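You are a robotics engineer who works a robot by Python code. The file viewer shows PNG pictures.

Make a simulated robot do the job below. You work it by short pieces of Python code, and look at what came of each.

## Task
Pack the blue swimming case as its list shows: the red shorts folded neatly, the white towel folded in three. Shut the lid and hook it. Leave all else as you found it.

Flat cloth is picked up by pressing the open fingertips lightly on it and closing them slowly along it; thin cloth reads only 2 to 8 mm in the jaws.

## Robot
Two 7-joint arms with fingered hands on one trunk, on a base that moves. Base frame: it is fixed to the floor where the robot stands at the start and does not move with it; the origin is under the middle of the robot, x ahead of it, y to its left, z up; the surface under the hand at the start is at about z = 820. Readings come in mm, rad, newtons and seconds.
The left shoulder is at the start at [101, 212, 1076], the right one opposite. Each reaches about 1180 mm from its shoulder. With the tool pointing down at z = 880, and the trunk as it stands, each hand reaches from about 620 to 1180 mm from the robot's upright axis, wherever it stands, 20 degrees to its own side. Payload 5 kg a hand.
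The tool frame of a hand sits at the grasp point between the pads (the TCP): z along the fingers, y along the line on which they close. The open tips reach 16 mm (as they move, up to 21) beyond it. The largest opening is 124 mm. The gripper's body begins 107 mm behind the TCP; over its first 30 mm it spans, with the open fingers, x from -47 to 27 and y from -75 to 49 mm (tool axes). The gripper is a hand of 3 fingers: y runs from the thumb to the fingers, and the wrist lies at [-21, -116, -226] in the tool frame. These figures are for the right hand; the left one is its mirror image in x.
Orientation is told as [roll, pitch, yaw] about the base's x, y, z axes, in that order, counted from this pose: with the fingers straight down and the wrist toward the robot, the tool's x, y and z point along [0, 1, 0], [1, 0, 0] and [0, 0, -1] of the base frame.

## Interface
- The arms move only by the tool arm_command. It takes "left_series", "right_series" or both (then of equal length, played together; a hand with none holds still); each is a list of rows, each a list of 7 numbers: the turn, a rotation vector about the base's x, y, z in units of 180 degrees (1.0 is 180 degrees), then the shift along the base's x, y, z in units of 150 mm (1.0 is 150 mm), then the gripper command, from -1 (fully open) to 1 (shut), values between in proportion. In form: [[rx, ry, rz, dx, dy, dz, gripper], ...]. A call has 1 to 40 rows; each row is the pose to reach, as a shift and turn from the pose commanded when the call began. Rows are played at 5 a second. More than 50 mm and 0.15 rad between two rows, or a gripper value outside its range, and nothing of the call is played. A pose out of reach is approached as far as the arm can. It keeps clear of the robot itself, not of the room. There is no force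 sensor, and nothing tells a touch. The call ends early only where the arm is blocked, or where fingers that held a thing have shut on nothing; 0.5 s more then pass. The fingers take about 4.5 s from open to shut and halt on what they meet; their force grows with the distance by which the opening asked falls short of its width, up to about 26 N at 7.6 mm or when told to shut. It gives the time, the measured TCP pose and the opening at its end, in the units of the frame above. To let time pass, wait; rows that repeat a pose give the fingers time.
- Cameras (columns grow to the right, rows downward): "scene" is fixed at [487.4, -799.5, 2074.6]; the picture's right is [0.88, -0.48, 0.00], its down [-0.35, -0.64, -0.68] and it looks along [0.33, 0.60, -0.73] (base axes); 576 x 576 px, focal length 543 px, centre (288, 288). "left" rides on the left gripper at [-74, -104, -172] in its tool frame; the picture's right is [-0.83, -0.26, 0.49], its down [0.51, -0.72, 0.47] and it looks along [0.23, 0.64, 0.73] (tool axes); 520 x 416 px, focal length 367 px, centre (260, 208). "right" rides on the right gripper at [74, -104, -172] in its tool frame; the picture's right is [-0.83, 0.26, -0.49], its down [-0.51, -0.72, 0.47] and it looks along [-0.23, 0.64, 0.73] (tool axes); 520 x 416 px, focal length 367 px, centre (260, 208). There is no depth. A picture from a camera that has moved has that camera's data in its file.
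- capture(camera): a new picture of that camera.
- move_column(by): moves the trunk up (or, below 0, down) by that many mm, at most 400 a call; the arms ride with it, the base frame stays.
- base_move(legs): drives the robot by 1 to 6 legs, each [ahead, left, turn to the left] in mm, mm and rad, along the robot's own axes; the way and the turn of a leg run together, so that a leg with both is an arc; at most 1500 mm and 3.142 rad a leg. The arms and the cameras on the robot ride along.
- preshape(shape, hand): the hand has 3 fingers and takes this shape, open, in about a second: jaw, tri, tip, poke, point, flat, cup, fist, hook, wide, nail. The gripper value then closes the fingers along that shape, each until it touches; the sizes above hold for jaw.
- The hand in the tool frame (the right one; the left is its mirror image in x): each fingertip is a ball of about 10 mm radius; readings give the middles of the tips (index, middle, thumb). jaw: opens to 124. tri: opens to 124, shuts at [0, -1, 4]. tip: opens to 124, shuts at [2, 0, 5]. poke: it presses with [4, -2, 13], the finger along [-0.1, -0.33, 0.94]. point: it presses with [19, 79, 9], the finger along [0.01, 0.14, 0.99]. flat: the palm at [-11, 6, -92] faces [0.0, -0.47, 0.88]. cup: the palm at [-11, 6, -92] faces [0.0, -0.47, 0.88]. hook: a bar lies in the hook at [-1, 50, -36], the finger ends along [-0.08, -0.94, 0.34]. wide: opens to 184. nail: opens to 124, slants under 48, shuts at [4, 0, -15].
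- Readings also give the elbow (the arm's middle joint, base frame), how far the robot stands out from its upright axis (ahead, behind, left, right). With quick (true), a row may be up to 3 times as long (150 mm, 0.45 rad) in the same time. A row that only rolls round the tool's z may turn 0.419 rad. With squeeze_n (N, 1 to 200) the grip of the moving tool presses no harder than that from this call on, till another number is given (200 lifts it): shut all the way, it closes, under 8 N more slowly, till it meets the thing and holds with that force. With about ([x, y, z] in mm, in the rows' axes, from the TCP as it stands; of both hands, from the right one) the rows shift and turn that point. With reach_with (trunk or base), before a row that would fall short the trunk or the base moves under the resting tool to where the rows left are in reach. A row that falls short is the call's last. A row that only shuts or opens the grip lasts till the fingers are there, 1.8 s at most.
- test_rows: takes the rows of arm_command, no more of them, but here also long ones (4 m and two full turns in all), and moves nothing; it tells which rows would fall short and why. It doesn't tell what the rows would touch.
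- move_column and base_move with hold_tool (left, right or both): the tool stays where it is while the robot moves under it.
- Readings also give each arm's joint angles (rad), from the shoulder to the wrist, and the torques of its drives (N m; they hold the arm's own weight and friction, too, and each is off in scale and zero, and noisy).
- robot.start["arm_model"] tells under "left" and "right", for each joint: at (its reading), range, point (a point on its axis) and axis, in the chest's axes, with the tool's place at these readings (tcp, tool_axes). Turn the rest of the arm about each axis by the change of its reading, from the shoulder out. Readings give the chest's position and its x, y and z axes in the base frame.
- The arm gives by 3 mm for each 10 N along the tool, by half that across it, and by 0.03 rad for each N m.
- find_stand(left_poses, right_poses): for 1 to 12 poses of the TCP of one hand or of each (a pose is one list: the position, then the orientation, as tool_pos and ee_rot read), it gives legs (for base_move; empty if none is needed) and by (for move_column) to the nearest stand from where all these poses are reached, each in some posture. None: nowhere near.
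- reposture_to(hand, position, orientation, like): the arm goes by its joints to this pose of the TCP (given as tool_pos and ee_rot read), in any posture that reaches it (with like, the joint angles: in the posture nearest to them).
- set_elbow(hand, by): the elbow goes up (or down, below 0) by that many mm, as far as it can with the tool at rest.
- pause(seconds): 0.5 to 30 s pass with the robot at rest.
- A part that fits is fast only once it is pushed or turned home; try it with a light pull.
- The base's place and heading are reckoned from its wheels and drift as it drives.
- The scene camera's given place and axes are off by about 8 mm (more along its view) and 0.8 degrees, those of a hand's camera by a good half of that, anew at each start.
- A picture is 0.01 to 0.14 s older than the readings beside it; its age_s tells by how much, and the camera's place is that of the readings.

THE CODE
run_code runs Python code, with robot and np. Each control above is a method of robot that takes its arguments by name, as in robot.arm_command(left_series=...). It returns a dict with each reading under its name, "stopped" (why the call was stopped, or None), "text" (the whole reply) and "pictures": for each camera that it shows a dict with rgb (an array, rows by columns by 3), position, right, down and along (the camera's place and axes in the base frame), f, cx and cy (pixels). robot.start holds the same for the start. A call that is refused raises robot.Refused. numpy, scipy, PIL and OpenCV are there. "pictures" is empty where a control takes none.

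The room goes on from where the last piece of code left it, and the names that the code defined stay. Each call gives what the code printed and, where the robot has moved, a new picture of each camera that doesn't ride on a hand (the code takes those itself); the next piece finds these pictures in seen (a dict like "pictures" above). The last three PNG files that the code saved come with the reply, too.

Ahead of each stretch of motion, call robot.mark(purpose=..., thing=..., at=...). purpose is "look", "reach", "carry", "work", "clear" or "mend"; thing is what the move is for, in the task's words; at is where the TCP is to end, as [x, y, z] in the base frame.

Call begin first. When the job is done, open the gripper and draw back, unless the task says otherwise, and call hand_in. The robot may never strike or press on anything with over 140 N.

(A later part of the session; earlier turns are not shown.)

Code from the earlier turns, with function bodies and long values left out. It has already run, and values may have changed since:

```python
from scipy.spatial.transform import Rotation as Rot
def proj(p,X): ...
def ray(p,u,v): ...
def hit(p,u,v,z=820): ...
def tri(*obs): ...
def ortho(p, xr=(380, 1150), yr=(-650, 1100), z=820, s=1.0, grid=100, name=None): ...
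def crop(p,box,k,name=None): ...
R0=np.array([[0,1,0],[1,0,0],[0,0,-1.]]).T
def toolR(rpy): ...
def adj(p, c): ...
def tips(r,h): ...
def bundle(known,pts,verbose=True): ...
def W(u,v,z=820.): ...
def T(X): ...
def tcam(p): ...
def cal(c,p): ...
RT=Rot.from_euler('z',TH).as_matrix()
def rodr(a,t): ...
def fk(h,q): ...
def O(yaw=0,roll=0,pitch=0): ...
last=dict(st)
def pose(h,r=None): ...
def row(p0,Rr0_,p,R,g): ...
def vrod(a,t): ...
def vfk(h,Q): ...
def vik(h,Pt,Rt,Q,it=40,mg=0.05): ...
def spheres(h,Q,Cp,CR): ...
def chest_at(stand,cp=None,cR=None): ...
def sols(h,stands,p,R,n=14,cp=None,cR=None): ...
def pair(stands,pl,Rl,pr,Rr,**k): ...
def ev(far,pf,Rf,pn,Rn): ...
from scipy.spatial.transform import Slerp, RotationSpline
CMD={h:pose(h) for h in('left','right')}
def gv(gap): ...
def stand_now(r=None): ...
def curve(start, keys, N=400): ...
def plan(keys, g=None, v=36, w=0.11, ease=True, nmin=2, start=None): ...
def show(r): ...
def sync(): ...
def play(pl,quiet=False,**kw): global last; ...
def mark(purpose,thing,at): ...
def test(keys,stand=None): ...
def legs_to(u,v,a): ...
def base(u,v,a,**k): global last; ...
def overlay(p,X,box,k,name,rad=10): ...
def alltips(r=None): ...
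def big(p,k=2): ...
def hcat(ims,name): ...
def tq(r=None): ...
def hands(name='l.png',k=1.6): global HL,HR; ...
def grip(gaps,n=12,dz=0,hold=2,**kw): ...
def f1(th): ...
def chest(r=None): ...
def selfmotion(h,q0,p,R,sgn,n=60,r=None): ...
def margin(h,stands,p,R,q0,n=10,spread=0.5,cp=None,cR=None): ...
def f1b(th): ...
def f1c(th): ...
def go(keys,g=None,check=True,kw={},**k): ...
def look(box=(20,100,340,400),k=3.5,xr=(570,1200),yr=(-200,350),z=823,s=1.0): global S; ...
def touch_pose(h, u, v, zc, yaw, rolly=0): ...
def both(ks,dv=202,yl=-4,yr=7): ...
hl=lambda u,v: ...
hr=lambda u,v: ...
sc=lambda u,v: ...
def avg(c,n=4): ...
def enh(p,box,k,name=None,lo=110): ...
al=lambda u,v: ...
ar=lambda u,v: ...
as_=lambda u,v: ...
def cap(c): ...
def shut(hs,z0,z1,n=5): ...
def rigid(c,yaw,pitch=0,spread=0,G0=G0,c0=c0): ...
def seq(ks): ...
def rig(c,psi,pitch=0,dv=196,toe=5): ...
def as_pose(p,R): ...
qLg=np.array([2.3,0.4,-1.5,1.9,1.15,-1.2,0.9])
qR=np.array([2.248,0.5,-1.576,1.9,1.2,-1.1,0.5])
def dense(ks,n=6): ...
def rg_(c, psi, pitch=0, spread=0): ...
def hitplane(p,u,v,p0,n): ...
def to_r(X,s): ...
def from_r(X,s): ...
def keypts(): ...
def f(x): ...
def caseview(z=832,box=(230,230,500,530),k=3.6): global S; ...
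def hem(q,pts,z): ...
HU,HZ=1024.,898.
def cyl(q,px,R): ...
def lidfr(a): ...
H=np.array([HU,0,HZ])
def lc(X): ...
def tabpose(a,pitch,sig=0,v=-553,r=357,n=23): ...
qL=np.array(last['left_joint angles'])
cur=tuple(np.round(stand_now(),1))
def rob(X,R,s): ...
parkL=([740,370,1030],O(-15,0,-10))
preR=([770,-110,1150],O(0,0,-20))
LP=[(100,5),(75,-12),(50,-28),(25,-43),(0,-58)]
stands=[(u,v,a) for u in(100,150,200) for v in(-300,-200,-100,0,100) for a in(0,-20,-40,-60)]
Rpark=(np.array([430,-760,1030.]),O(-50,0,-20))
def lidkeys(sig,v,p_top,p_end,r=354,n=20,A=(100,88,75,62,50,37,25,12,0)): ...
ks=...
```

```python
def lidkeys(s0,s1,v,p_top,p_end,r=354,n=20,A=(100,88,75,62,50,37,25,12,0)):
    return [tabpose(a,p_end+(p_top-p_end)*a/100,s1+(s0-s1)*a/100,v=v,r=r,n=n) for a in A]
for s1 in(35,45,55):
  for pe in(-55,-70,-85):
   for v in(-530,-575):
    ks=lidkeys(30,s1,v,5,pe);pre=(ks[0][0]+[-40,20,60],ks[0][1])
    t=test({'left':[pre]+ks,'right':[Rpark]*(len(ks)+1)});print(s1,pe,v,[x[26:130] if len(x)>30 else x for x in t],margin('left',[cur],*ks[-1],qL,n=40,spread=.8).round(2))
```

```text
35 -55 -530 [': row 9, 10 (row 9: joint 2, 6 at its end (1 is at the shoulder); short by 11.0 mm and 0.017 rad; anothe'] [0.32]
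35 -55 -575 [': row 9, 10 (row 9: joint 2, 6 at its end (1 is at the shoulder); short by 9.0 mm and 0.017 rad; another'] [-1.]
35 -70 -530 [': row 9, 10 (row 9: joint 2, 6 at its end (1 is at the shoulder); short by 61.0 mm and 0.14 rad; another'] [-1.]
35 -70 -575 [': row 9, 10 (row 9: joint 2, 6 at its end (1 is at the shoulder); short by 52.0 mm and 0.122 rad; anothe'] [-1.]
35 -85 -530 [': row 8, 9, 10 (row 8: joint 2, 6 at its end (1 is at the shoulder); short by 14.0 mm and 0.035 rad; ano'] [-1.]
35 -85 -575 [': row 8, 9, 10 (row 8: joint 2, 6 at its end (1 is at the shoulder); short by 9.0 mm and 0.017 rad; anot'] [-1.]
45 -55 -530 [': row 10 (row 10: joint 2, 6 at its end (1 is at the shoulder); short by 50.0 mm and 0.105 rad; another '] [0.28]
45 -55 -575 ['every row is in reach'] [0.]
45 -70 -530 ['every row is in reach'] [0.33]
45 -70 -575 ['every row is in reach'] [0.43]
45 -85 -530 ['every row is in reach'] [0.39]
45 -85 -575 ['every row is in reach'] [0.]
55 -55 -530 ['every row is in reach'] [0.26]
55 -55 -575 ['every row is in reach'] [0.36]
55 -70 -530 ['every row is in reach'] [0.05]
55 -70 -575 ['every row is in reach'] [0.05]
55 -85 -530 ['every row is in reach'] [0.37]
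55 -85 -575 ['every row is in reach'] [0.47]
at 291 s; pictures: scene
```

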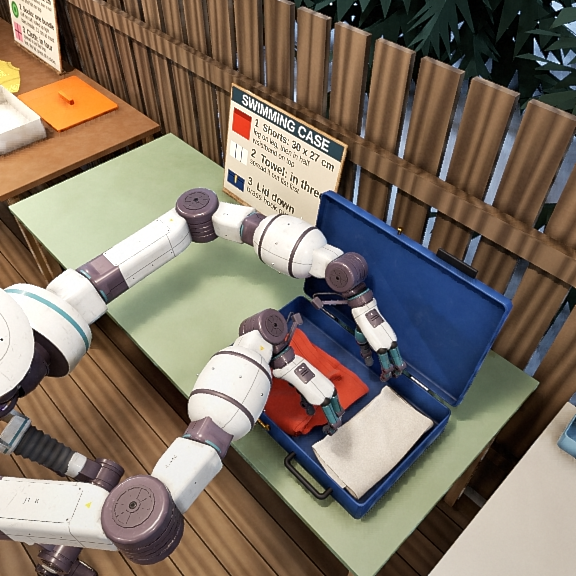

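```python
def chest_now():
    return T(last['chest position']),RT.T@np.array(last['chest axes']).T
Cp,CR=chest_now();print(Cp,CR.round(2));p,R,_,_=fk('left',qL);print(Cp+CR@p,pose('left')[0])
def boxd(X,lo,hi): return np.linalg.norm(np.maximum(np.maximum(np.array(lo)-X,X-np.array(hi)),0),axis=-1)
def clear(X,rad,a):
    er,en=lidfr(a);L=np.stack([(X-H)@er,X[...,1],(X-H)@en],-1)
    return [float((d-rad).min().round(0)) for d in(boxd(X,[587,-790,790],[1300,920,820]),boxd(X,[683,-700,820],[1016,-173,897]),boxd(L,[8,-700,0],[341,-173,25]))]
def follow(h,q,ks,n=8):
    out=[];prev=None
    for k in ks:
        p0,R0_,_,_=fk(h,q);P1=CR.T@(k[0]-Cp);R1=CR.T@k[1];sl=Slerp([0,1],Rot.from_matrix([R0_,R1]))
        for f in np.arange(1,n+1)/n:
            Q,ok=vik(h,(p0+(P1-p0)*f)[None],sl(f).as_matrix()[None],q[None],12,mg=0.03);q=Q[0]
        out.append((q.copy(),ok[0]))
    return out
A=(100,88,75,62,50,37,25,12,0)
for s0,s1,pe,v in[(30,55,-55,-560),(30,60,-45,-560),(35,50,-62,-570),(40,60,-55,-560)]:
    ks=lidkeys(s0,s1,v,5,pe);pre=(ks[0][0]+[-40,20,60],ks[0][1])
    print(s0,s1,pe,v,test({'left':[pre]+ks,'right':[Rpark]*(len(ks)+1)})[0][:120])
    for a,(q,ok) in zip(A,follow('left',qL,[pre]+ks)[1:]):
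        X,rad=spheres('left',q[None],Cp,CR)
        if a in(100,75,50,25,12,0): print('  ',a,ok,q.round(2),'elbow',X[0,3].round(0),'arm',clear(X[0,:12],rad[:12],a),'cam',clear(X[0,15:],rad[15:],a))
```

```text
[ 203.83509154  -18.43652507 1087.1       ] [[ 0.38  0.88  0.28]
 [-0.71  0.47 -0.53]
 [-0.6   0.    0.8 ]]
[ 954.66463761 -512.59113234  949.42554758] [ 954.52630827 -512.96990829  950.3       ]
30 55 -55 -560 every row is in reach
   100 True [-0.29  2.4   1.16  0.87  1.54 -1.25  1.36] elbow [ 809.  -62. 1286.] arm [272.0, 285.0, 64.0] cam [587.0, 510.0, 184.0]
   75 True [-0.11  2.26  1.07  1.56  1.15 -1.26  1.91] elbow [ 818.   24. 1302.] arm [277.0, 309.0, 59.0] cam [557.0, 480.0, 185.0]
   50 True [-0.12  2.28  1.    2.01  0.76 -1.42  2.34] elbow [ 816.   15. 1305.] arm [278.0, 307.0, 50.0] cam [448.0, 373.0, 183.0]
   25 True [-0.29  2.44  0.88  2.24  0.34 -1.72  2.66] elbow [ 803.  -79. 1285.] arm [222.0, 167.0, 40.0] cam [285.0, 251.0, 180.0]
   12 True [-0.44  2.54  0.79  2.26  0.11 -1.89  2.75] elbow [ 796. -141. 1243.] arm [127.0, 95.0, 33.0] cam [196.0, 200.0, 176.0]
   0 True [-0.68  2.54  0.8   2.2  -0.21 -1.98  2.66] elbow [ 810. -167. 1151.] arm [44.0, 32.0, 13.0] cam [119.0, 175.0, 173.0]
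30 60 -45 -560 every row is in reach
   100 True [-0.29  2.4   1.16  0.87  1.54 -1.25  1.36] elbow [ 809.  -62. 1286.] arm [272.0, 285.0, 64.0] cam [587.0, 510.0, 184.0]
   75 True [-0.12  2.25  1.08  1.55  1.19 -1.24  1.91] elbow [ 820.   27. 1299.] arm [276.0, 309.0, 57.0] cam [561.0, 484.0, 185.0]
   50 True [-0.13  2.25  1.03  2.    0.8  -1.38  2.37] elbow [ 821.   24. 1296.] arm [275.0, 307.0, 46.0] cam [460.0, 384.0, 183.0]
   25 True [-0.3   2.38  0.92  2.25  0.37 -1.63  2.73] elbow [ 817.  -57. 1273.] arm [232.0, 169.0, 33.0] cam [302.0, 261.0, 177.0]
   12 True [-0.44  2.48  0.82  2.28  0.13 -1.79  2.85] elbow [ 810. -117. 1238.] arm [137.0, 94.0, 26.0] cam [213.0, 205.0, 171.0]
   0 True [-0.6   2.54  0.74  2.23 -0.11 -1.9   2.9 ] elbow [ 807. -159. 1181.] arm [50.0, 30.0, 18.0] cam [132.0, 169.0, 163.0]
35 50 -62 -570 every row is in reach
   100 True [-0.3   2.36  1.16  0.93  1.53 -1.18  1.43] elbow [ 816.  -50. 1280.] arm [270.0, 284.0, 58.0] cam [585.0, 508.0, 181.0]
   75 True [-0.12  2.26  1.06  1.58  1.1  -1.22  1.96] elbow [ 819.   23. 1300.] arm [277.0, 308.0, 55.0] cam [551.0, 474.0, 182.0]
   50 True [-0.13  2.31  0.98  2.    0.71 -1.43  2.35] elbow [ 812.    3. 1309.] arm [280.0, 301.0, 50.0] cam [438.0, 364.0, 182.0]
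   25 True [-0.29  2.5   0.85  2.21  0.33 -1.77  2.63] elbow [ 790. -102. 1293.] arm [213.0, 164.0, 44.0] cam [272.0, 243.0, 181.0]
   12 False [-0.53  2.54  0.86  2.21  0.04 -1.96  2.58] elbow [ 801. -153. 1213.] arm [121.0, 96.0, 36.0] cam [182.0, 195.0, 177.0]
   0 False [-0.83  2.51  0.96  2.14 -0.35 -1.98  2.38] elbow [ 818. -163. 1096.] arm [40.0, 16.0, -10.0] cam [114.0, 183.0, 183.0]
40 60 -55 -560 every row is in reach
   100 True [-0.28  2.29  1.17  1.03  1.49 -1.11  1.52] elbow [ 828.  -18. 1270.] arm [265.0, 288.0, 51.0] cam [581.0, 504.0, 178.0]
   75 True [-0.13  2.18  1.09  1.64  1.05 -1.16  2.03] elbow [ 832.   48. 1279.] arm [269.0, 307.0, 46.0] cam [548.0, 471.0, 177.0]
   50 True [-0.16  2.22  1.03  2.05  0.63 -1.37  2.42] elbow [ 831.   31. 1278.] arm [268.0, 292.0, 39.0] cam [440.0, 364.0, 175.0]
   25 True [-0.35  2.37  0.9   2.26  0.2  -1.68  2.68] elbow [ 822.  -63. 1257.] arm [204.0, 152.0, 30.0] cam [276.0, 241.0, 171.0]
   12 True [-0.48  2.48  0.79  2.27 -0.03 -1.85  2.76] elbow [ 811. -125. 1223.] arm [110.0, 87.0, 24.0] cam [187.0, 191.0, 169.0]
   0 True [-0.65  2.54  0.73  2.2  -0.27 -1.96  2.75] elbow [ 809. -163. 1161.] arm [28.0, 23.0, 4.0] cam [109.0, 165.0, 164.0]
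at 291 s; pictures: scene
```

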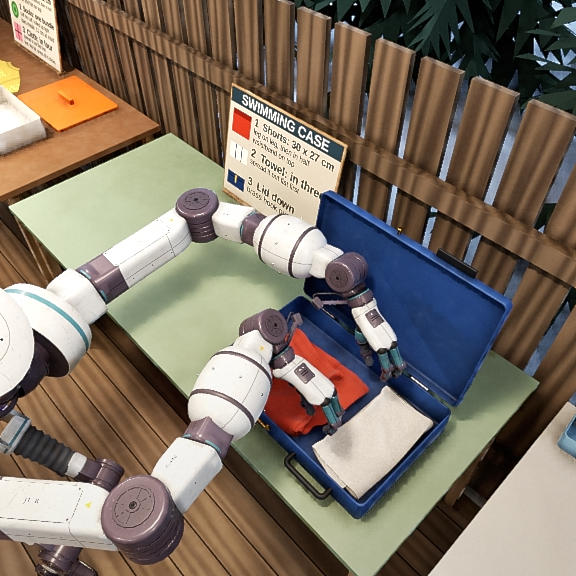

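```python
def virt(k,s):
    c=stand_now();Rz=Rot.from_euler('z',c[2]-s[2],degrees=True).as_matrix()
    return Rz@(np.array(k[0],float)-[s[0],s[1],0])+[c[0],c[1],0],Rz@k[1]
for s in[(100,-350,0),(150,-350,0),(200,-350,0),(120,-250,0),(170,-200,0),(170,-100,0),(120,-450,0),(150,-300,-20),(150,-150,-10)]:
    ks=lidkeys(0,0,-555,3,-55,A=(100,50,25,0))
    print(s,robot.find_stand(right_poses=[as_pose(*virt(k,s)) for k in ks])['text'][:100].replace('\n',' '))
for s in[(100,-350,0),(80,-400,0),(150,-200,0),(170,-100,0),(190,-50,0),(190,-100,10),(160,-150,10)]:
  for pe in(-45,-58):
    ks=[rob(*preR,s)]+lidkeys(0,0,-555,2,pe)
    print(s,pe,[x[27:260] if len(x)>30 else x for x in test({'right':ks,'left':[rob(*parkL,s)]*len(ks)},stand=s)])
```

```text
(100, -350, 0) legs: [[225.0, 300.0, 0.0], [0.0, 0.0, 0.262]] by: 0.0
(150, -350, 0) legs: [[225.0, 300.0, 0.0], [0.0, 0.0, 0.262]] by: 0.0
(200, -350, 0) legs: [[150.0, 300.0, 0.0], [0.0, 0.0, 0.262]] by: 0.0
(120, -250, 0) legs: [[225.0, 225.0, 0.0]] by: 200.0
(170, -200, 0) legs: [[150.0, 150.0, 0.0], [0.0, 0.0, 0.262]] by: 0.0
(170, -100, 0) legs: [[150.0, 75.0, 0.0]] by: 200.0
(120, -450, 0) legs: [[150.0, -225.0, 0.0]] by: 200.0
(150, -300, -20) legs: [[150.0, 375.0, 0.0], [0.0, 0.0, 0.262]] by: 0.0
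(150, -150, -10) legs: [[150.0, 150.0, 0.0]] by: 200.0
(100, -350, 0) -45 [': row 8, 9, 10 (row 8: joint 4 at its end (1 is at the shoulder); short by 41.0 mm and 0.052 rad; the last pose is in reach with the trunk moved by 200.0 mm; with reach_with the robot looks for a place from which the rows are in reac']
(100, -350, 0) -58 [': row 8, 9, 10 (row 8: joint 4 at its end (1 is at the shoulder); short by 67.0 mm and 0.122 rad; the last pose is in reach with the trunk moved by 150.0 mm; with reach_with the robot looks for a place from which the rows are in reac']
(80, -400, 0) -45 [': row 8, 9, 10 (row 8: joint 4 at its end (1 is at the shoulder); short by 24.0 mm and 0.035 rad; the last pose is in reach with the trunk moved by 200.0 mm; with reach_with the robot looks for a place from which the rows are in reac']
(80, -400, 0) -58 [': row 8, 9, 10 (row 8: joint 4 at its end (1 is at the shoulder); short by 51.0 mm and 0.087 rad; the last pose is in reach with the trunk moved by 150.0 mm; with reach_with the robot looks for a place from which the rows are in reac']
(150, -200, 0) -45 [': row 8, 9, 10 (row 8: joint 4 at its end (1 is at the shoulder); short by 44.0 mm and 0.07 rad; the last pose is in reach with the trunk moved by 200.0 mm; with reach_with the robot looks for a place from which the rows are in reach']
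(150, -200, 0) -58 [': row 8, 9, 10 (row 8: joint 4 at its end (1 is at the shoulder); short by 71.0 mm and 0.122 rad; the last pose is in reach with the trunk moved by 150.0 mm; with reach_with the robot looks for a place from which the rows are in reac']
(170, -100, 0) -45 [': row 9, 10 (row 9: joint 4 at its end (1 is at the shoulder); short by 71.0 mm and 0.087 rad; the last pose is in reach with the trunk moved by 100.0 mm; with reach_with the robot looks for a place from which the rows are in reach)']
(170, -100, 0) -58 [': row 8, 9, 10 (row 8: joint 4 at its end (1 is at the shoulder); short by 22.0 mm and 0.035 rad; the last pose is in reach with the trunk moved by 50.0 mm; with reach_with the robot looks for a place from which the rows are in reach']
(190, -50, 0) -45 [': row 9, 10 (row 9: joint 4 at its end (1 is at the shoulder); short by 11.0 mm and 0.017 rad; the last pose is in reach with the trunk moved by 50.0 mm; with reach_with the robot looks for a place from which the rows are in reach)']
(190, -50, 0) -58 [': row 9, 10 (row 9: joint 4 at its end (1 is at the shoulder); short by 49.0 mm and 0.087 rad; another posture of the arm reaches the last pose; with reach_with the robot looks for a place from which the rows are in reach)']
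(190, -100, 10) -45 [': row 8, 9, 10 (row 8: joint 4 at its end (1 is at the shoulder); short by 12.0 mm and 0.017 rad; the last pose is in reach with the trunk moved by 150.0 mm; with reach_with the robot looks for a place from which the rows are in reac']
(190, -100, 10) -58 [': row 8, 9, 10 (row 8: joint 4 at its end (1 is at the shoulder); short by 38.0 mm and 0.07 rad; the last pose is in reach with the trunk moved by 100.0 mm; with reach_with the robot looks for a place from which the rows are in reach']
(160, -150, 10) -45 [': row 8, 9, 10 (row 8: joint 4 at its end (1 is at the shoulder); short by 36.0 mm and 0.052 rad; the last pose is in reach with the trunk moved by 150.0 mm; with reach_with the robot looks for a place from which the rows are in reac']
(160, -150, 10) -58 [': row 8, 9, 10 (row 8: joint 4 at its end (1 is at the shoulder); short by 63.0 mm and 0.122 rad; the last pose is in reach with the trunk moved by 150.0 mm; with reach_with the robot looks for a place from which the rows are in reac']
at 291 s; pictures: scene
```

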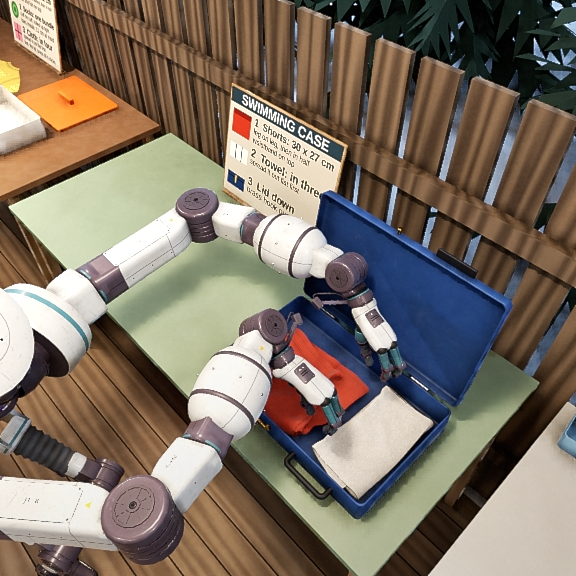

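```python
s0=stand_now()
parkL=([740,370,1030],O(-15,0,-10));preR=([850,-155,1290],O(0,0,-10))
kL=rob(*parkL,s0);kR=rob(*preR,s0);print(kL[0],kR[0])
def mid(a,b,f,dz=0): return (a[0]+(b[0]-a[0])*f+[0,0,dz],Slerp([0,1],Rot.from_matrix([a[1],b[1]]))(f).as_matrix())
mark('clear','white towel',tuple(kR[0]))
keys={'left':[mid(CMD['left'],kL,0.15,20),mid(CMD['left'],kL,0.6,10),kL],'right':[mid(CMD['right'],kR,0.2,10),mid(CMD['right'],kR,0.6,10),kR]}
go(keys,g={'left':gv(44),'right':gv(56)},v=38,w=0.11)
S=avg('scene',8);crop(S,(200,280,470,530),4,'a.png');ortho(S,(640,1060),(-740,-150),z=840,s=2,grid=50,name='r.png')
```

```text
[ 840.50925893 -415.20639215 1030.        ] [ 430.86628519 -761.49764827 1290.        ]
left [ 841.4 -414.2 1030. ] err [0.8 1.  0. ] [-0.3  0.  -0.2] gap 42.2 tipz [1030.2 1030.4 1020.7] elbow [ 860.  171. 1150.]
right [ 431.1 -760.3 1290.7] err [0.3 1.2 0.7] [0.1 0.  0. ] gap 54.2 tipz [1291.2 1292.2 1281. ] elbow [ -27. -576. 1252.]
t 294.9 stand [163.3  60.1 -61.6] [("left joints allow a turn about the tool's z of", [3.316, -2.618]), ("right joints allow a turn about the tool's z of", [1.396, -2.094])]
at 295 s; pictures: scene, a.png, r.png
```

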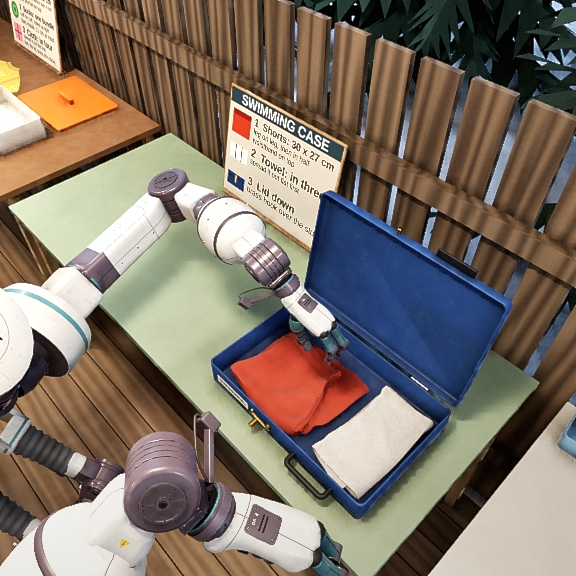

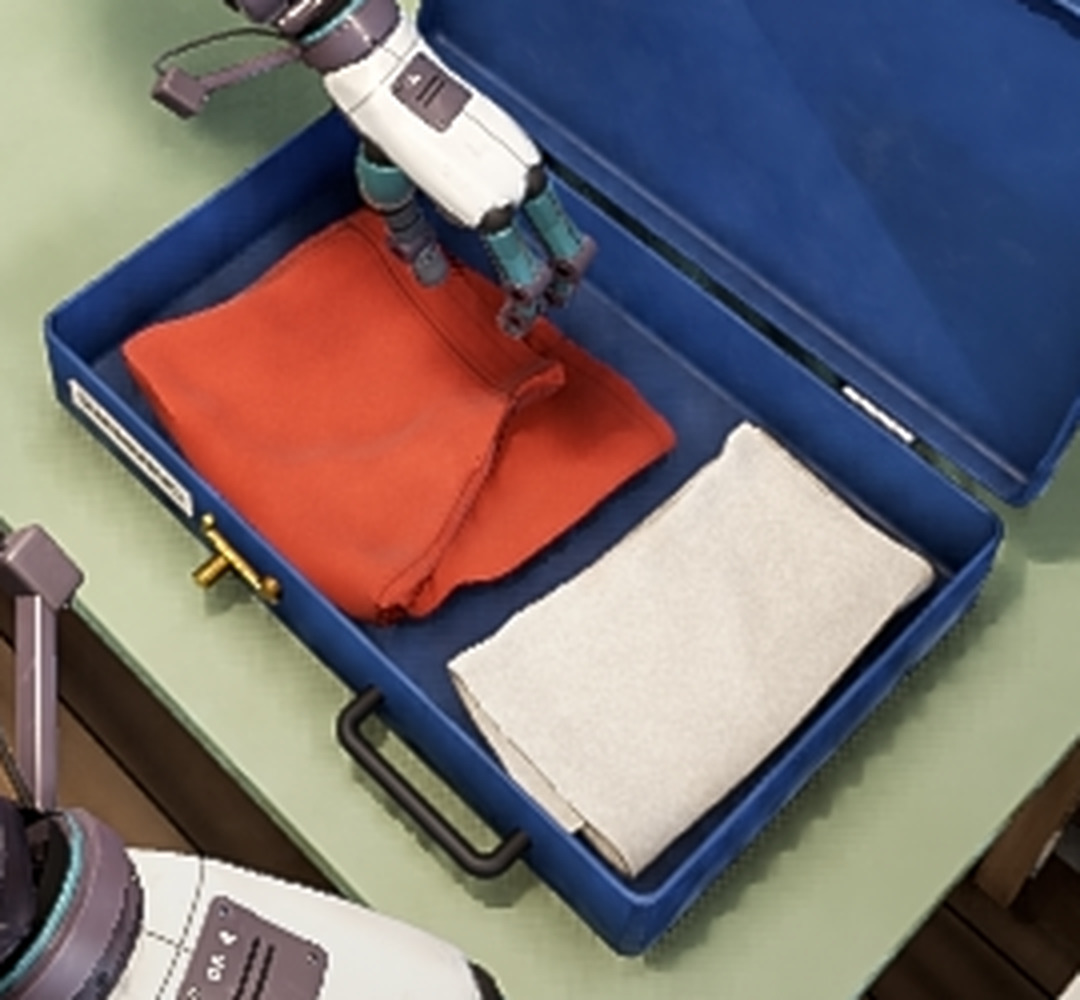

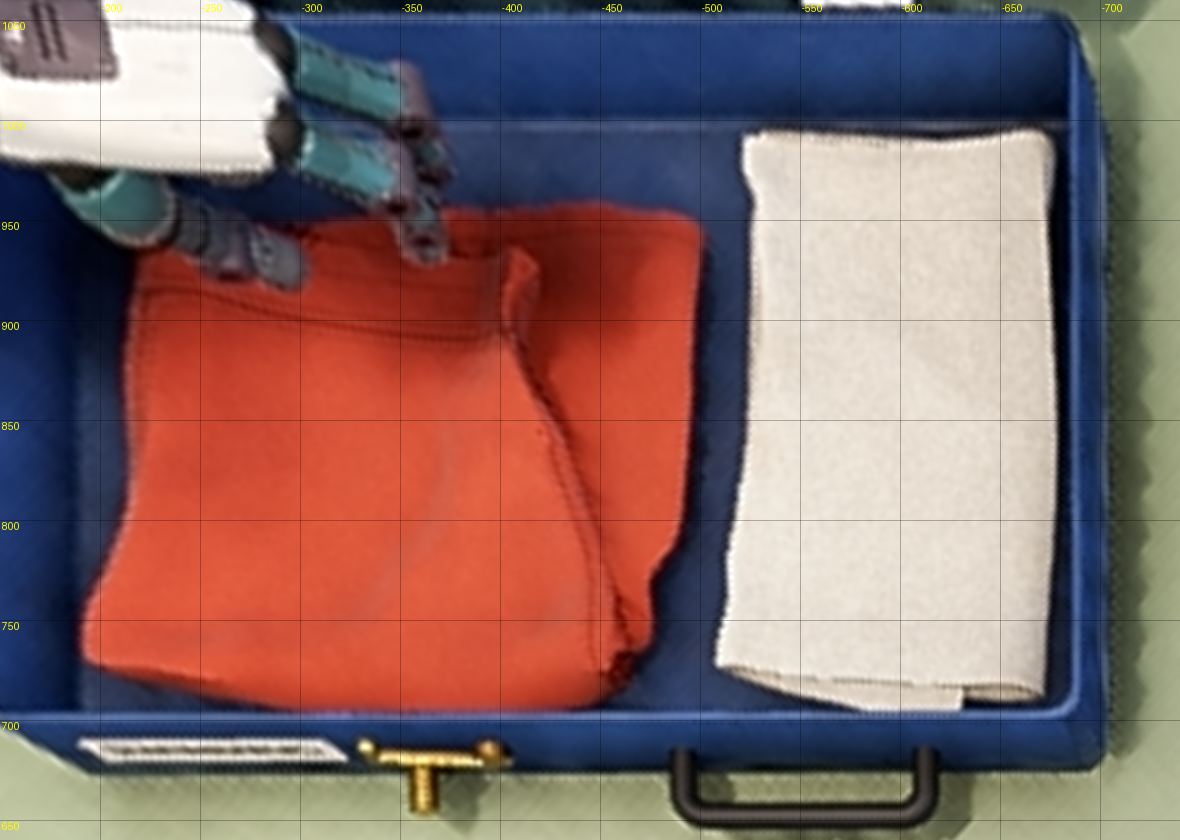

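```python
mark('reach','lid of the swimming case',(915,-555,1290))
base(70,-400,0)
S=avg('scene',6);KP=keypts();overlay(S,KP,(150,150,576,500),2.4,'a.png');hands(k=1.7)
```

```text
left [ 794.9  -13.6 1030.2] err [0. 0. 0.] [0. 0. 0.] gap 42.2 tipz [1030.4 1030.5 1020.9] elbow [ 282.  268. 1150.]
right [ 918.4 -535.2 1290.7] err [0. 0. 0.] [0. 0. 0.] gap 54.2 tipz [1291.2 1292.3 1281. ] elbow [ 547. -862. 1252.]
t 299.6 stand [  65.4 -408.6    1.3] [('cut short', 'leg 1')]
at 300 s; pictures: scene, a.png, l.png
```

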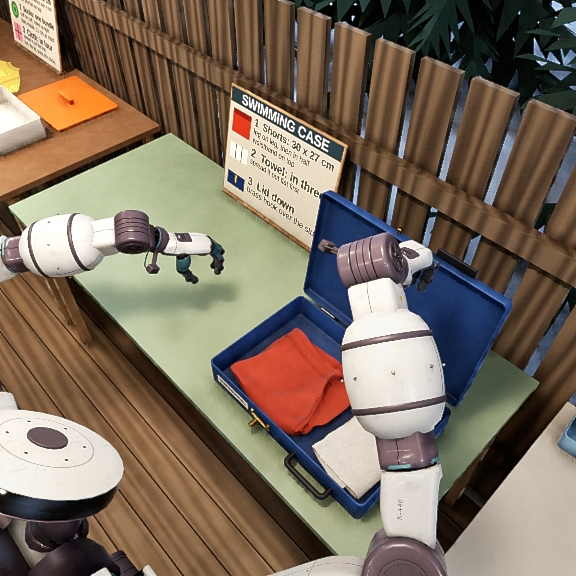

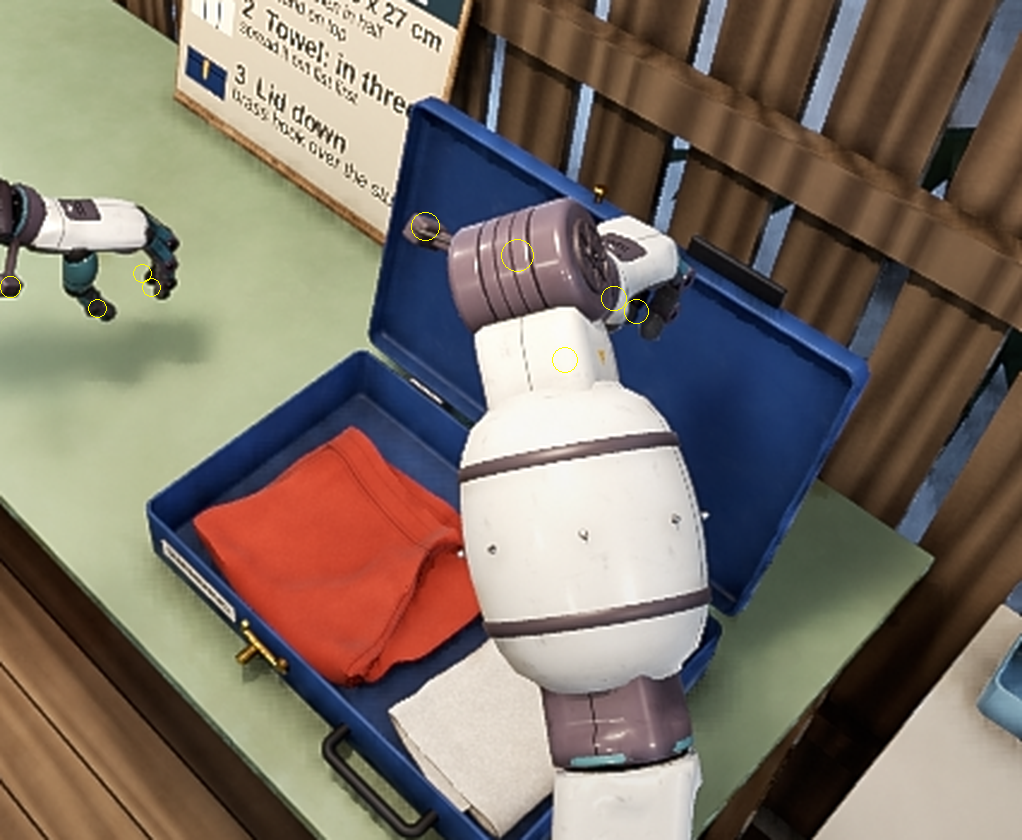

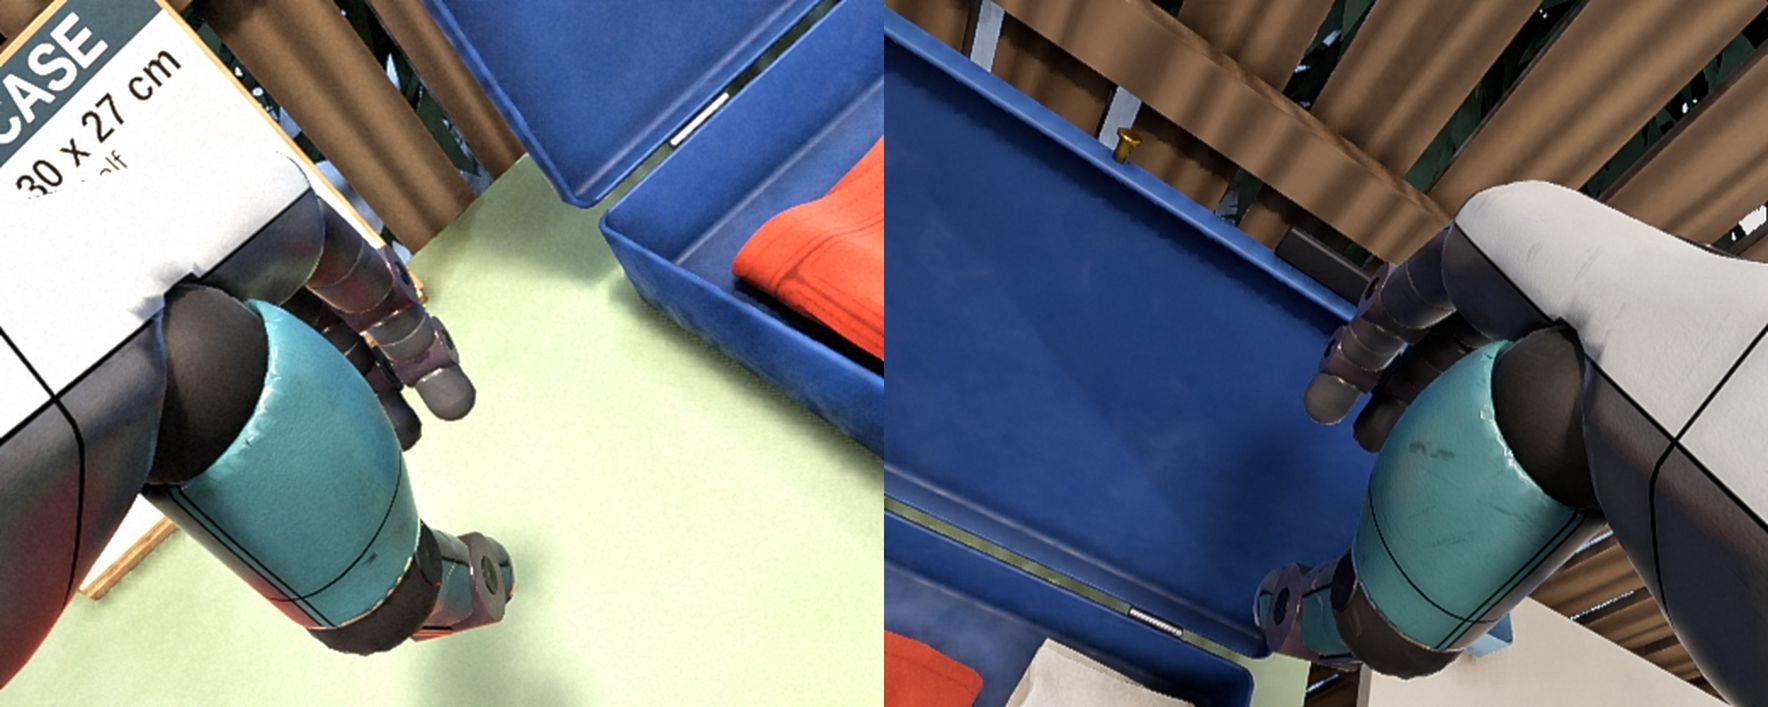

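```python
print(last['text'][:900])
HLa=avg('left',4);HRa=avg('right',4)
print('left hinge',hit(HLa,672/1.7,143/1.7,898).round(1),hit(HLa,727/1.7,95/1.7,898).round(1))
print('right hinge',hit(HRa,(1130-884)/1.7,612/1.7,898).round(1),hit(HRa,(1181-884)/1.7,633/1.7,898).round(1))
print('scene left hinge',hit(S,150+408/2.4,150+378/2.4,898).round(1),hit(S,150+441/2.4,150+403/2.4,898).round(1))
crop(HRa,(110,50,310,220),5,'a.png')
```

```text
time: 299.6
left_tool_pos: [771.0, 193.9, 1030.2]
left_ee_rot: [0.042, -0.173, 0.021]
left_finger_gap: 42.2
left_shape: jaw
left_fingertips: [[-9.0, 31.9, 5.0], [15.9, 31.9, 5.9], [0.6, -32.2, 3.8]]
left_joint angles: [-0.337, 1.813, 1.244, 2.004, 1.415, -1.009, 0.476]
left_joint torques: [26.79, 14.91, 21.37, -2.85, -0.27, 1.66, 0.38]
left_elbow: [202.9, 332.0, 1150.1]
right_tool_pos: [1026.1, -277.5, 1290.7]
right_ee_rot: [-0.002, -0.173, 0.29]
right_finger_gap: 54.2
right_shape: jaw
right_fingertips: [[8.4, 38.1, 6.1], [-14.3, 38.1, 5.1], [-0.4, -37.3, 3.3]]
right_joint angles: [2.632, 0.635, -1.276, 1.492, 1.251, -1.595, 0.805]
right_joint torques: [60.59, -5.07, 18.25, -2.78, -1.22, 1.37, 0.33]
right_elbow: [753.0, -689.2, 1251.9]
trunk travel left (down, up): [-265.0, 298.0]
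robot x, y, heading: [169.6, -377.4, 0.286]
stands out: [920.0, 300.0, 750.0, 560.0]
chest position: [253.4,
left hinge [1021.5 -245.2  898. ] [1020.5 -295.2  898. ]
right hinge [1026.9 -558.7  898. ] [1029.8 -607.4  898. ]
scene left hinge [1020.7 -245.5  898. ] [1021.2 -298.6  898. ]
at 300 s; pictures: a.png
```

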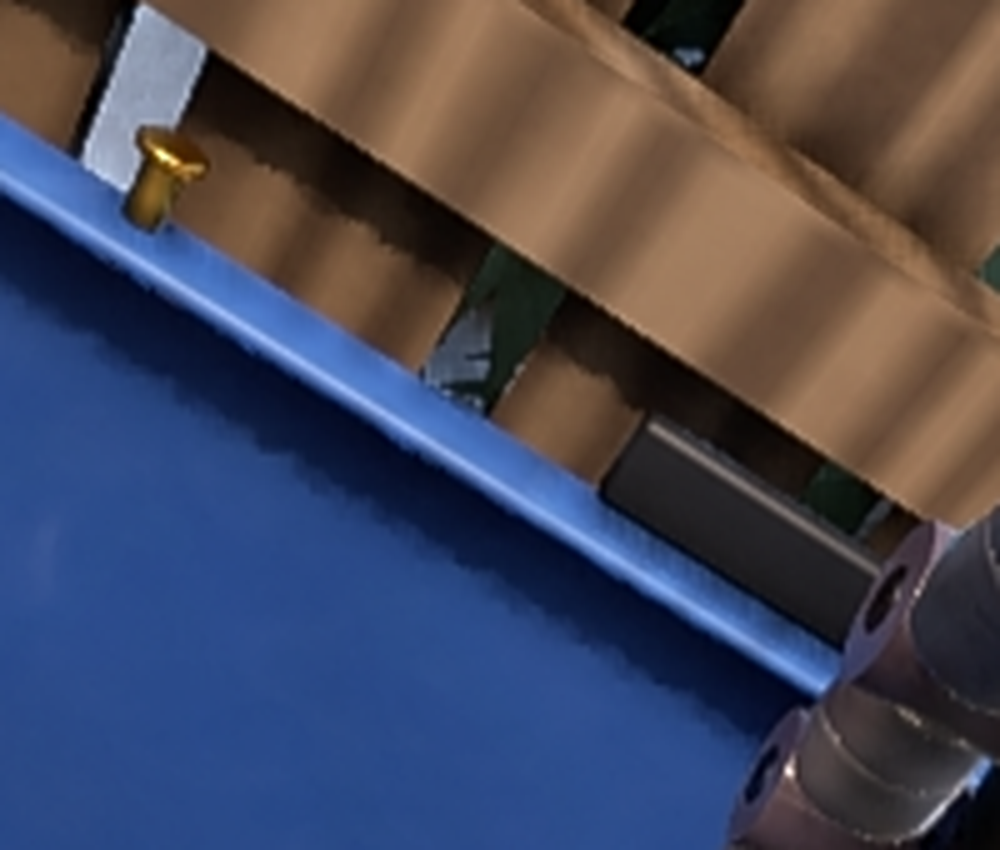

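```python
print(last['text'][900:1500])
HU=1027.;H=np.array([HU,0,HZ]);er,en=lidfr(100.)
obsA={'tab baseL':(110+603/5,50+495/5),'tab topL':(110+648/5,50+425/5),'stud base':(110+143/5,50+220/5),'stud top':(110+174/5,50+152/5)}
for nm in('tab baseL','stud base'):
    X=hitplane(HRa,*obsA[nm],H+er*341,er);print(nm,X.round(0),lc(X))
print(cyl(HRa,(110+420/5,50+445/5),341))
p,R=tabpose(100,0,0,v=-545,r=356,n=22);print(p)
mark('reach','lid of the swimming case',tuple(p))
go({'right':[([1020,-541,1296],O(0.5,0,-4)),(p+[0,0,42],R)]},v=26)
HRb=avg('right',4);crop(HRb,(60,120,400,416),3.2,'a.png');print(last['right_joint angles'])
```

```text
-348.9, 1088.7]
chest axes: [[0.7694, 0.2283, -0.5966], [-0.2849, 0.9586, -0.0005], [0.5718, 0.1704, 0.8025]]
cut short: leg 1
tab baseL [1113. -492. 1229.] [ 341.    27.7 -491.6]
stud base [1102. -389. 1231.] [ 341.    15.8 -388.7]
(array([1085.09299045, -455.38276899, 1234.01518487]), np.float64(99.80879016446235))
[1110.48452182 -545.         1244.77130016]
['right hand would fall short: row 10 (row 10: the arm is stretched; short by 6.0 mm and 0.0 rad; the last pose is in reach with the trunk moved by 50.0 mm; with reach_with the robot looks for a place from which the rows are in reach)']
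Traceback (most recent call last):
  File "code106", line 9, in <module>
    go({'right':[([1020,-541,1296],O(0.5,0,-4)),(p+[0,0,42],R)]},v=26)
    ~~^^^^^^^^^^^^^^^^^^^^^^^^^^^^^^^^^^^^^^^^^^^^^^^^^^^^^^^^^^^^^^^^
  File "code23", line 7, in go
    if t!=['every row is in reach']: print(t);raise RuntimeError('not in reach; nothing moved')
                                              ^^^^^^^^^^^^^^^^^^^^^^^^^^^^^^^^^^^^^^^^^^^^^^^^^
RuntimeError: not in reach; nothing moved
at 300 s; pictures: scene
```

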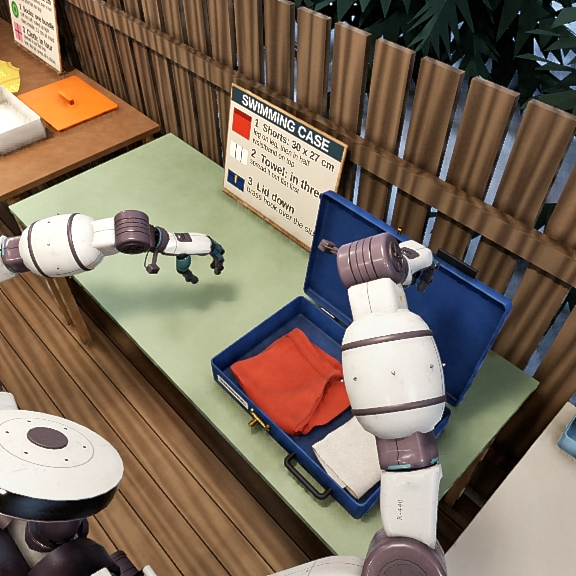

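```python
for pt,dz in[(-7,40),(-5,30),(-3,0),(-1,0),(2,0)]:
    p,R=tabpose(100,pt,0,v=-545,r=356,n=27);print(pt,dz,test({'right':[(p+[0,0,dz],R)]})[0][:150])
p,R=tabpose(100,-8,0,v=-545,r=356,n=25)
go({'right':[([1020,-541,1298],O(0.5,0,-9)),(p+[-4,0,44],R)]},v=26)
HRb=avg('right',4);crop(HRb,(60,120,400,416),3.2,'a.png');print(last['right_joint angles'])
```

```text
-7 40 every row is in reach
-5 30 every row is in reach
-3 0 every row is in reach
-1 0 every row is in reach
2 0 every row is in reach
left [ 795.4  -14.6 1030.7] err [ 0.5 -1.   0.5] [ 0.1 -0.   0. ] gap 42.2 tipz [1030.9 1031.1 1021.4] elbow [ 282.  268. 1150.]
right [1109.1 -546.6 1288. ] err [-0.3 -1.6 -0.3] [ 0.2 -0.   0.1] gap 54.6 tipz [1287.3 1288.2 1279.5] elbow [ 606. -701. 1268.]
t 302.1 stand [  65.4 -408.9    1.2] [("right joints allow a turn about the tool's z of", [0.698, -0.524])]
[2.608, 0.276, -1.281, 0.663, 1.187, -1.391, 0.391]
at 302 s; pictures: scene, a.png
```

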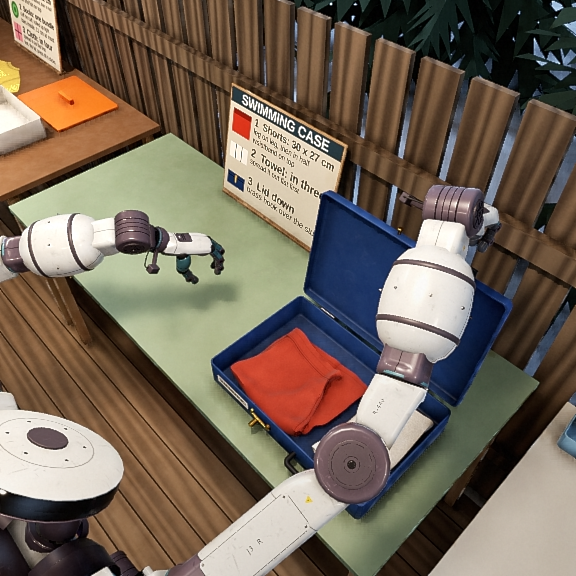

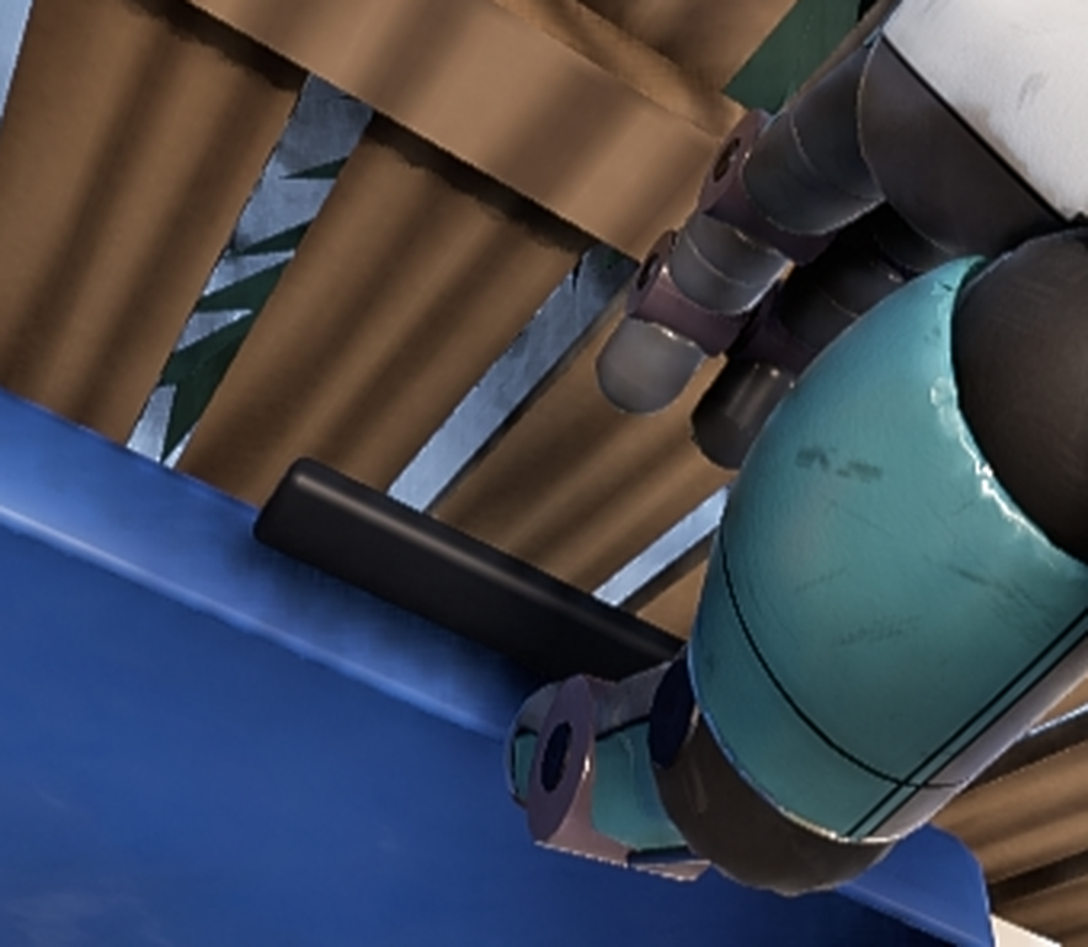

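```python
B=lambda u,v:(HRb,60+u/3.2,120+v/3.2)
for nm,a,b in[('base',obsA['tab baseL'],B(258,540)),('top inner',(110+650/5,50+428/5),B(298,476)),('top outer',(110+655/5,50+417/5),B(303,458))]:
    X,r=tri((HRa,*a),b);print(nm,X.round(1),r,lc(X))
# rim line and wall back edge on the plane of the wall
for rr in(337,341,345):
    print(rr,[lc(hitplane(*B(*p),H+er*rr,er)).tolist() for p in[(100,560),(450,718),(100,430),(258,540),(520,668)]])
```

```text
base [1105.7 -491.3 1234.1] [0.3 0.3] [ 344.7   19.2 -491.3]
top inner [1112.4 -491.5 1249.5] [0. 0.] [ 361.    23.1 -491.5]
top outer [1116.  -491.  1250.2] [0.3 0.3] [ 362.3   26.5 -491. ]
337 [[337.0, 5.6, -468.6], [337.0, 7.6, -541.5], [337.0, 32.4, -454.9], [337.0, 25.6, -492.3], [337.0, 26.2, -553.8]]
341 [[341.0, 2.7, -468.7], [341.0, 4.6, -540.2], [341.0, 28.9, -455.3], [341.0, 22.2, -492.0], [341.0, 22.9, -552.2]]
345 [[345.0, -0.2, -468.9], [345.0, 1.7, -538.8], [345.0, 25.4, -455.8], [345.0, 18.9, -491.6], [345.0, 19.5, -550.6]]
at 302 s; pictures: none, as the robot has not moved
```

```python
YAWC=1.4;VT=-542.;HP=np.array([1028.,VT,898.]);Rc=Rot.from_euler('z',YAWC,degrees=True).as_matrix()
def cage(a,pitch,gap=13,r=355.5,n=10.5,dr=0):
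    er,en=lidfr(a);R=Rot.from_euler('y',pitch,degrees=True).as_matrix()@R0
    th=er*(r+dr)+en*n;p=th-R@np.array([0,-(gap/2+10),4.])
    return HP+Rc@p,Rc@R
def lco(X,a):
    er,en=lidfr(a);d=Rc.T@(np.asarray(X)-HP);return np.round([d@er,d@en,d[1]],1)
for pt in(3,5,8): print(pt,test({'right':[cage(100,pt,n=7.5)]})[0][:100])
k=cage(100,3,n=7.5);print(k[0])
go({'right':[(k[0]+[0,0,20],cage(100,-3)[1]),k]},g={'right':[gv(42),gv(30)]},v=8,w=0.04)
grip({'right':13},n=4,hold=2)
print([lco(x,100) for x in T(tips(last,'right'))])
HRc=avg('right',4);crop(HRc,(130,170,380,400),4.2,'a.png')
```

```text
3 right hand would fall short: row 1 (row 1: the arm is stretched; short by 6.0 mm and 0.035 rad; the 
5 right hand would fall short: row 1 (row 1: the arm is stretched; short by 13.0 mm and 0.07 rad; the 
8 right hand would fall short: row 1 (row 1: the arm is stretched; short by 19.0 mm and 0.14 rad; the 
[1113.77910287 -539.90360388 1249.92776972]
['right hand would fall short: row 7, 8 (row 7: the arm is stretched; short by 4.0 mm and 0.017 rad; the last pose is in reach with the trunk moved by 50.0 mm; with reach_with the robot looks for a place from which the rows are in reach)']
Traceback (most recent call last):
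  File "code109", line 10, in <module>
    go({'right':[(k[0]+[0,0,20],cage(100,-3)[1]),k]},g={'right':[gv(42),gv(30)]},v=8,w=0.04)
    ~~^^^^^^^^^^^^^^^^^^^^^^^^^^^^^^^^^^^^^^^^^^^^^^^^^^^^^^^^^^^^^^^^^^^^^^^^^^^^^^^^^^^^^^
  File "code23", line 7, in go
    if t!=['every row is in reach']: print(t);raise RuntimeError('not in reach; nothing moved')
                                              ^^^^^^^^^^^^^^^^^^^^^^^^^^^^^^^^^^^^^^^^^^^^^^^^^
RuntimeError: not in reach; nothing moved
at 302 s; pictures: scene
```

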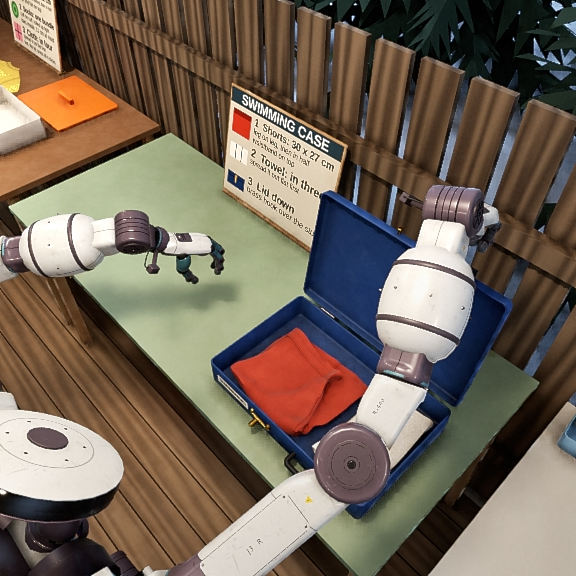

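```python
r=robot.move_column(by=80,hold_tool='right');last=r;sync();show(r);print(r['chest position'],r['chest axes'],r['trunk travel left (down, up)'],r['right_joint angles'])
for pt in(0,2,4,6,8): print(pt,test({'right':[cage(100,pt,n=7.5)]})[0][:130])
```

```text
left [ 795.8  -14.4 1109.4] err [0. 0. 0.] [0. 0. 0.] gap 42.2 tipz [1109.6 1109.8 1100.1] elbow [ 261.  245. 1319.]
right [1110.  -546.2 1287.4] err [0. 0. 0.] [0. 0. 0.] gap 54.6 tipz [1286.6 1287.5 1279. ] elbow [ 600. -736. 1305.]
t 304.0 stand [  65.6 -408.8    1.2] []
[239.6, -354.1, 1163.5] [[0.8057, 0.2394, -0.5418], [-0.2848, 0.9586, 0.0], [0.5194, 0.1543, 0.8405]] [-345.0, 218.0] [2.463, 0.349, -1.347, 0.812, 1.199, -1.318, 0.483]
0 every row is in reach
2 every row is in reach
4 every row is in reach
6 every row is in reach
8 right hand would fall short: row 1 (row 1: the arm is stretched; short by 6.0 mm and 0.052 rad; the last pose is in reach with the
at 304 s; pictures: scene
```

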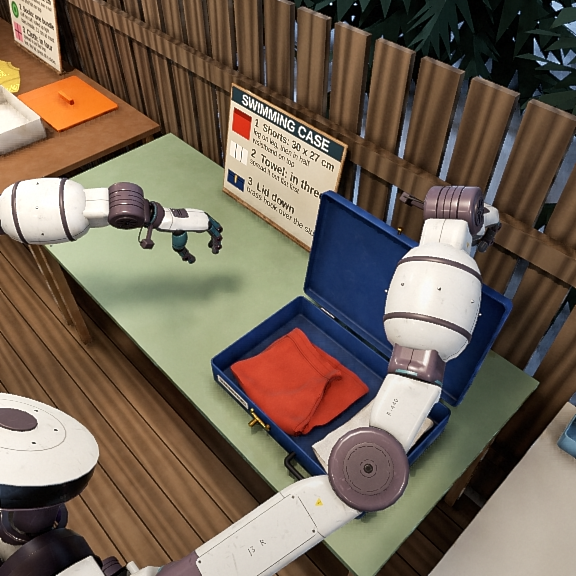

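```python
def lidpath(A,pe=-62,p0=4,**k): return [cage(a,np.interp(a,[0,85,100],[pe,p0-2,p0]),**k) for a in A]
for pe in(-55,-65,-75):
    print(pe,test({'right':lidpath(np.arange(100,-1,-5),pe)})[0][:330])
for pt in(-40,-55,-70):
    print('hook',pt,test({'right':[(np.array([655,-375,875.]),O(0,0,pt))]})[0][:260])
```

```text
-55 right hand would fall short: row 16, 17, 18, 19, 20, 21 (row 16: joint 4 at its end (1 is at the shoulder); short by 26.0 mm and 0.052 rad; the last pose is in reach with the trunk moved by 50.0 mm; with reach_with the robot looks for a place from which the rows are in reach)
-65 right hand would fall short: row 15, 16, 17, 18, 19, 20, 21 (row 15: joint 4 at its end (1 is at the shoulder); short by 13.0 mm and 0.035 rad; another posture of the arm reaches the last pose; with reach_with the robot looks for a place from which the rows are in reach)
-75 right hand would fall short: row 15, 16, 17, 18, 19, 20, 21 (row 15: joint 4 at its end (1 is at the shoulder); short by 28.0 mm and 0.07 rad; another posture of the arm reaches the last pose; with reach_with the robot looks for a place from which the rows are in reach)
hook -40 every row is in reach
hook -55 every row is in reach
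hook -70 every row is in reach
at 304 s; pictures: scene
```

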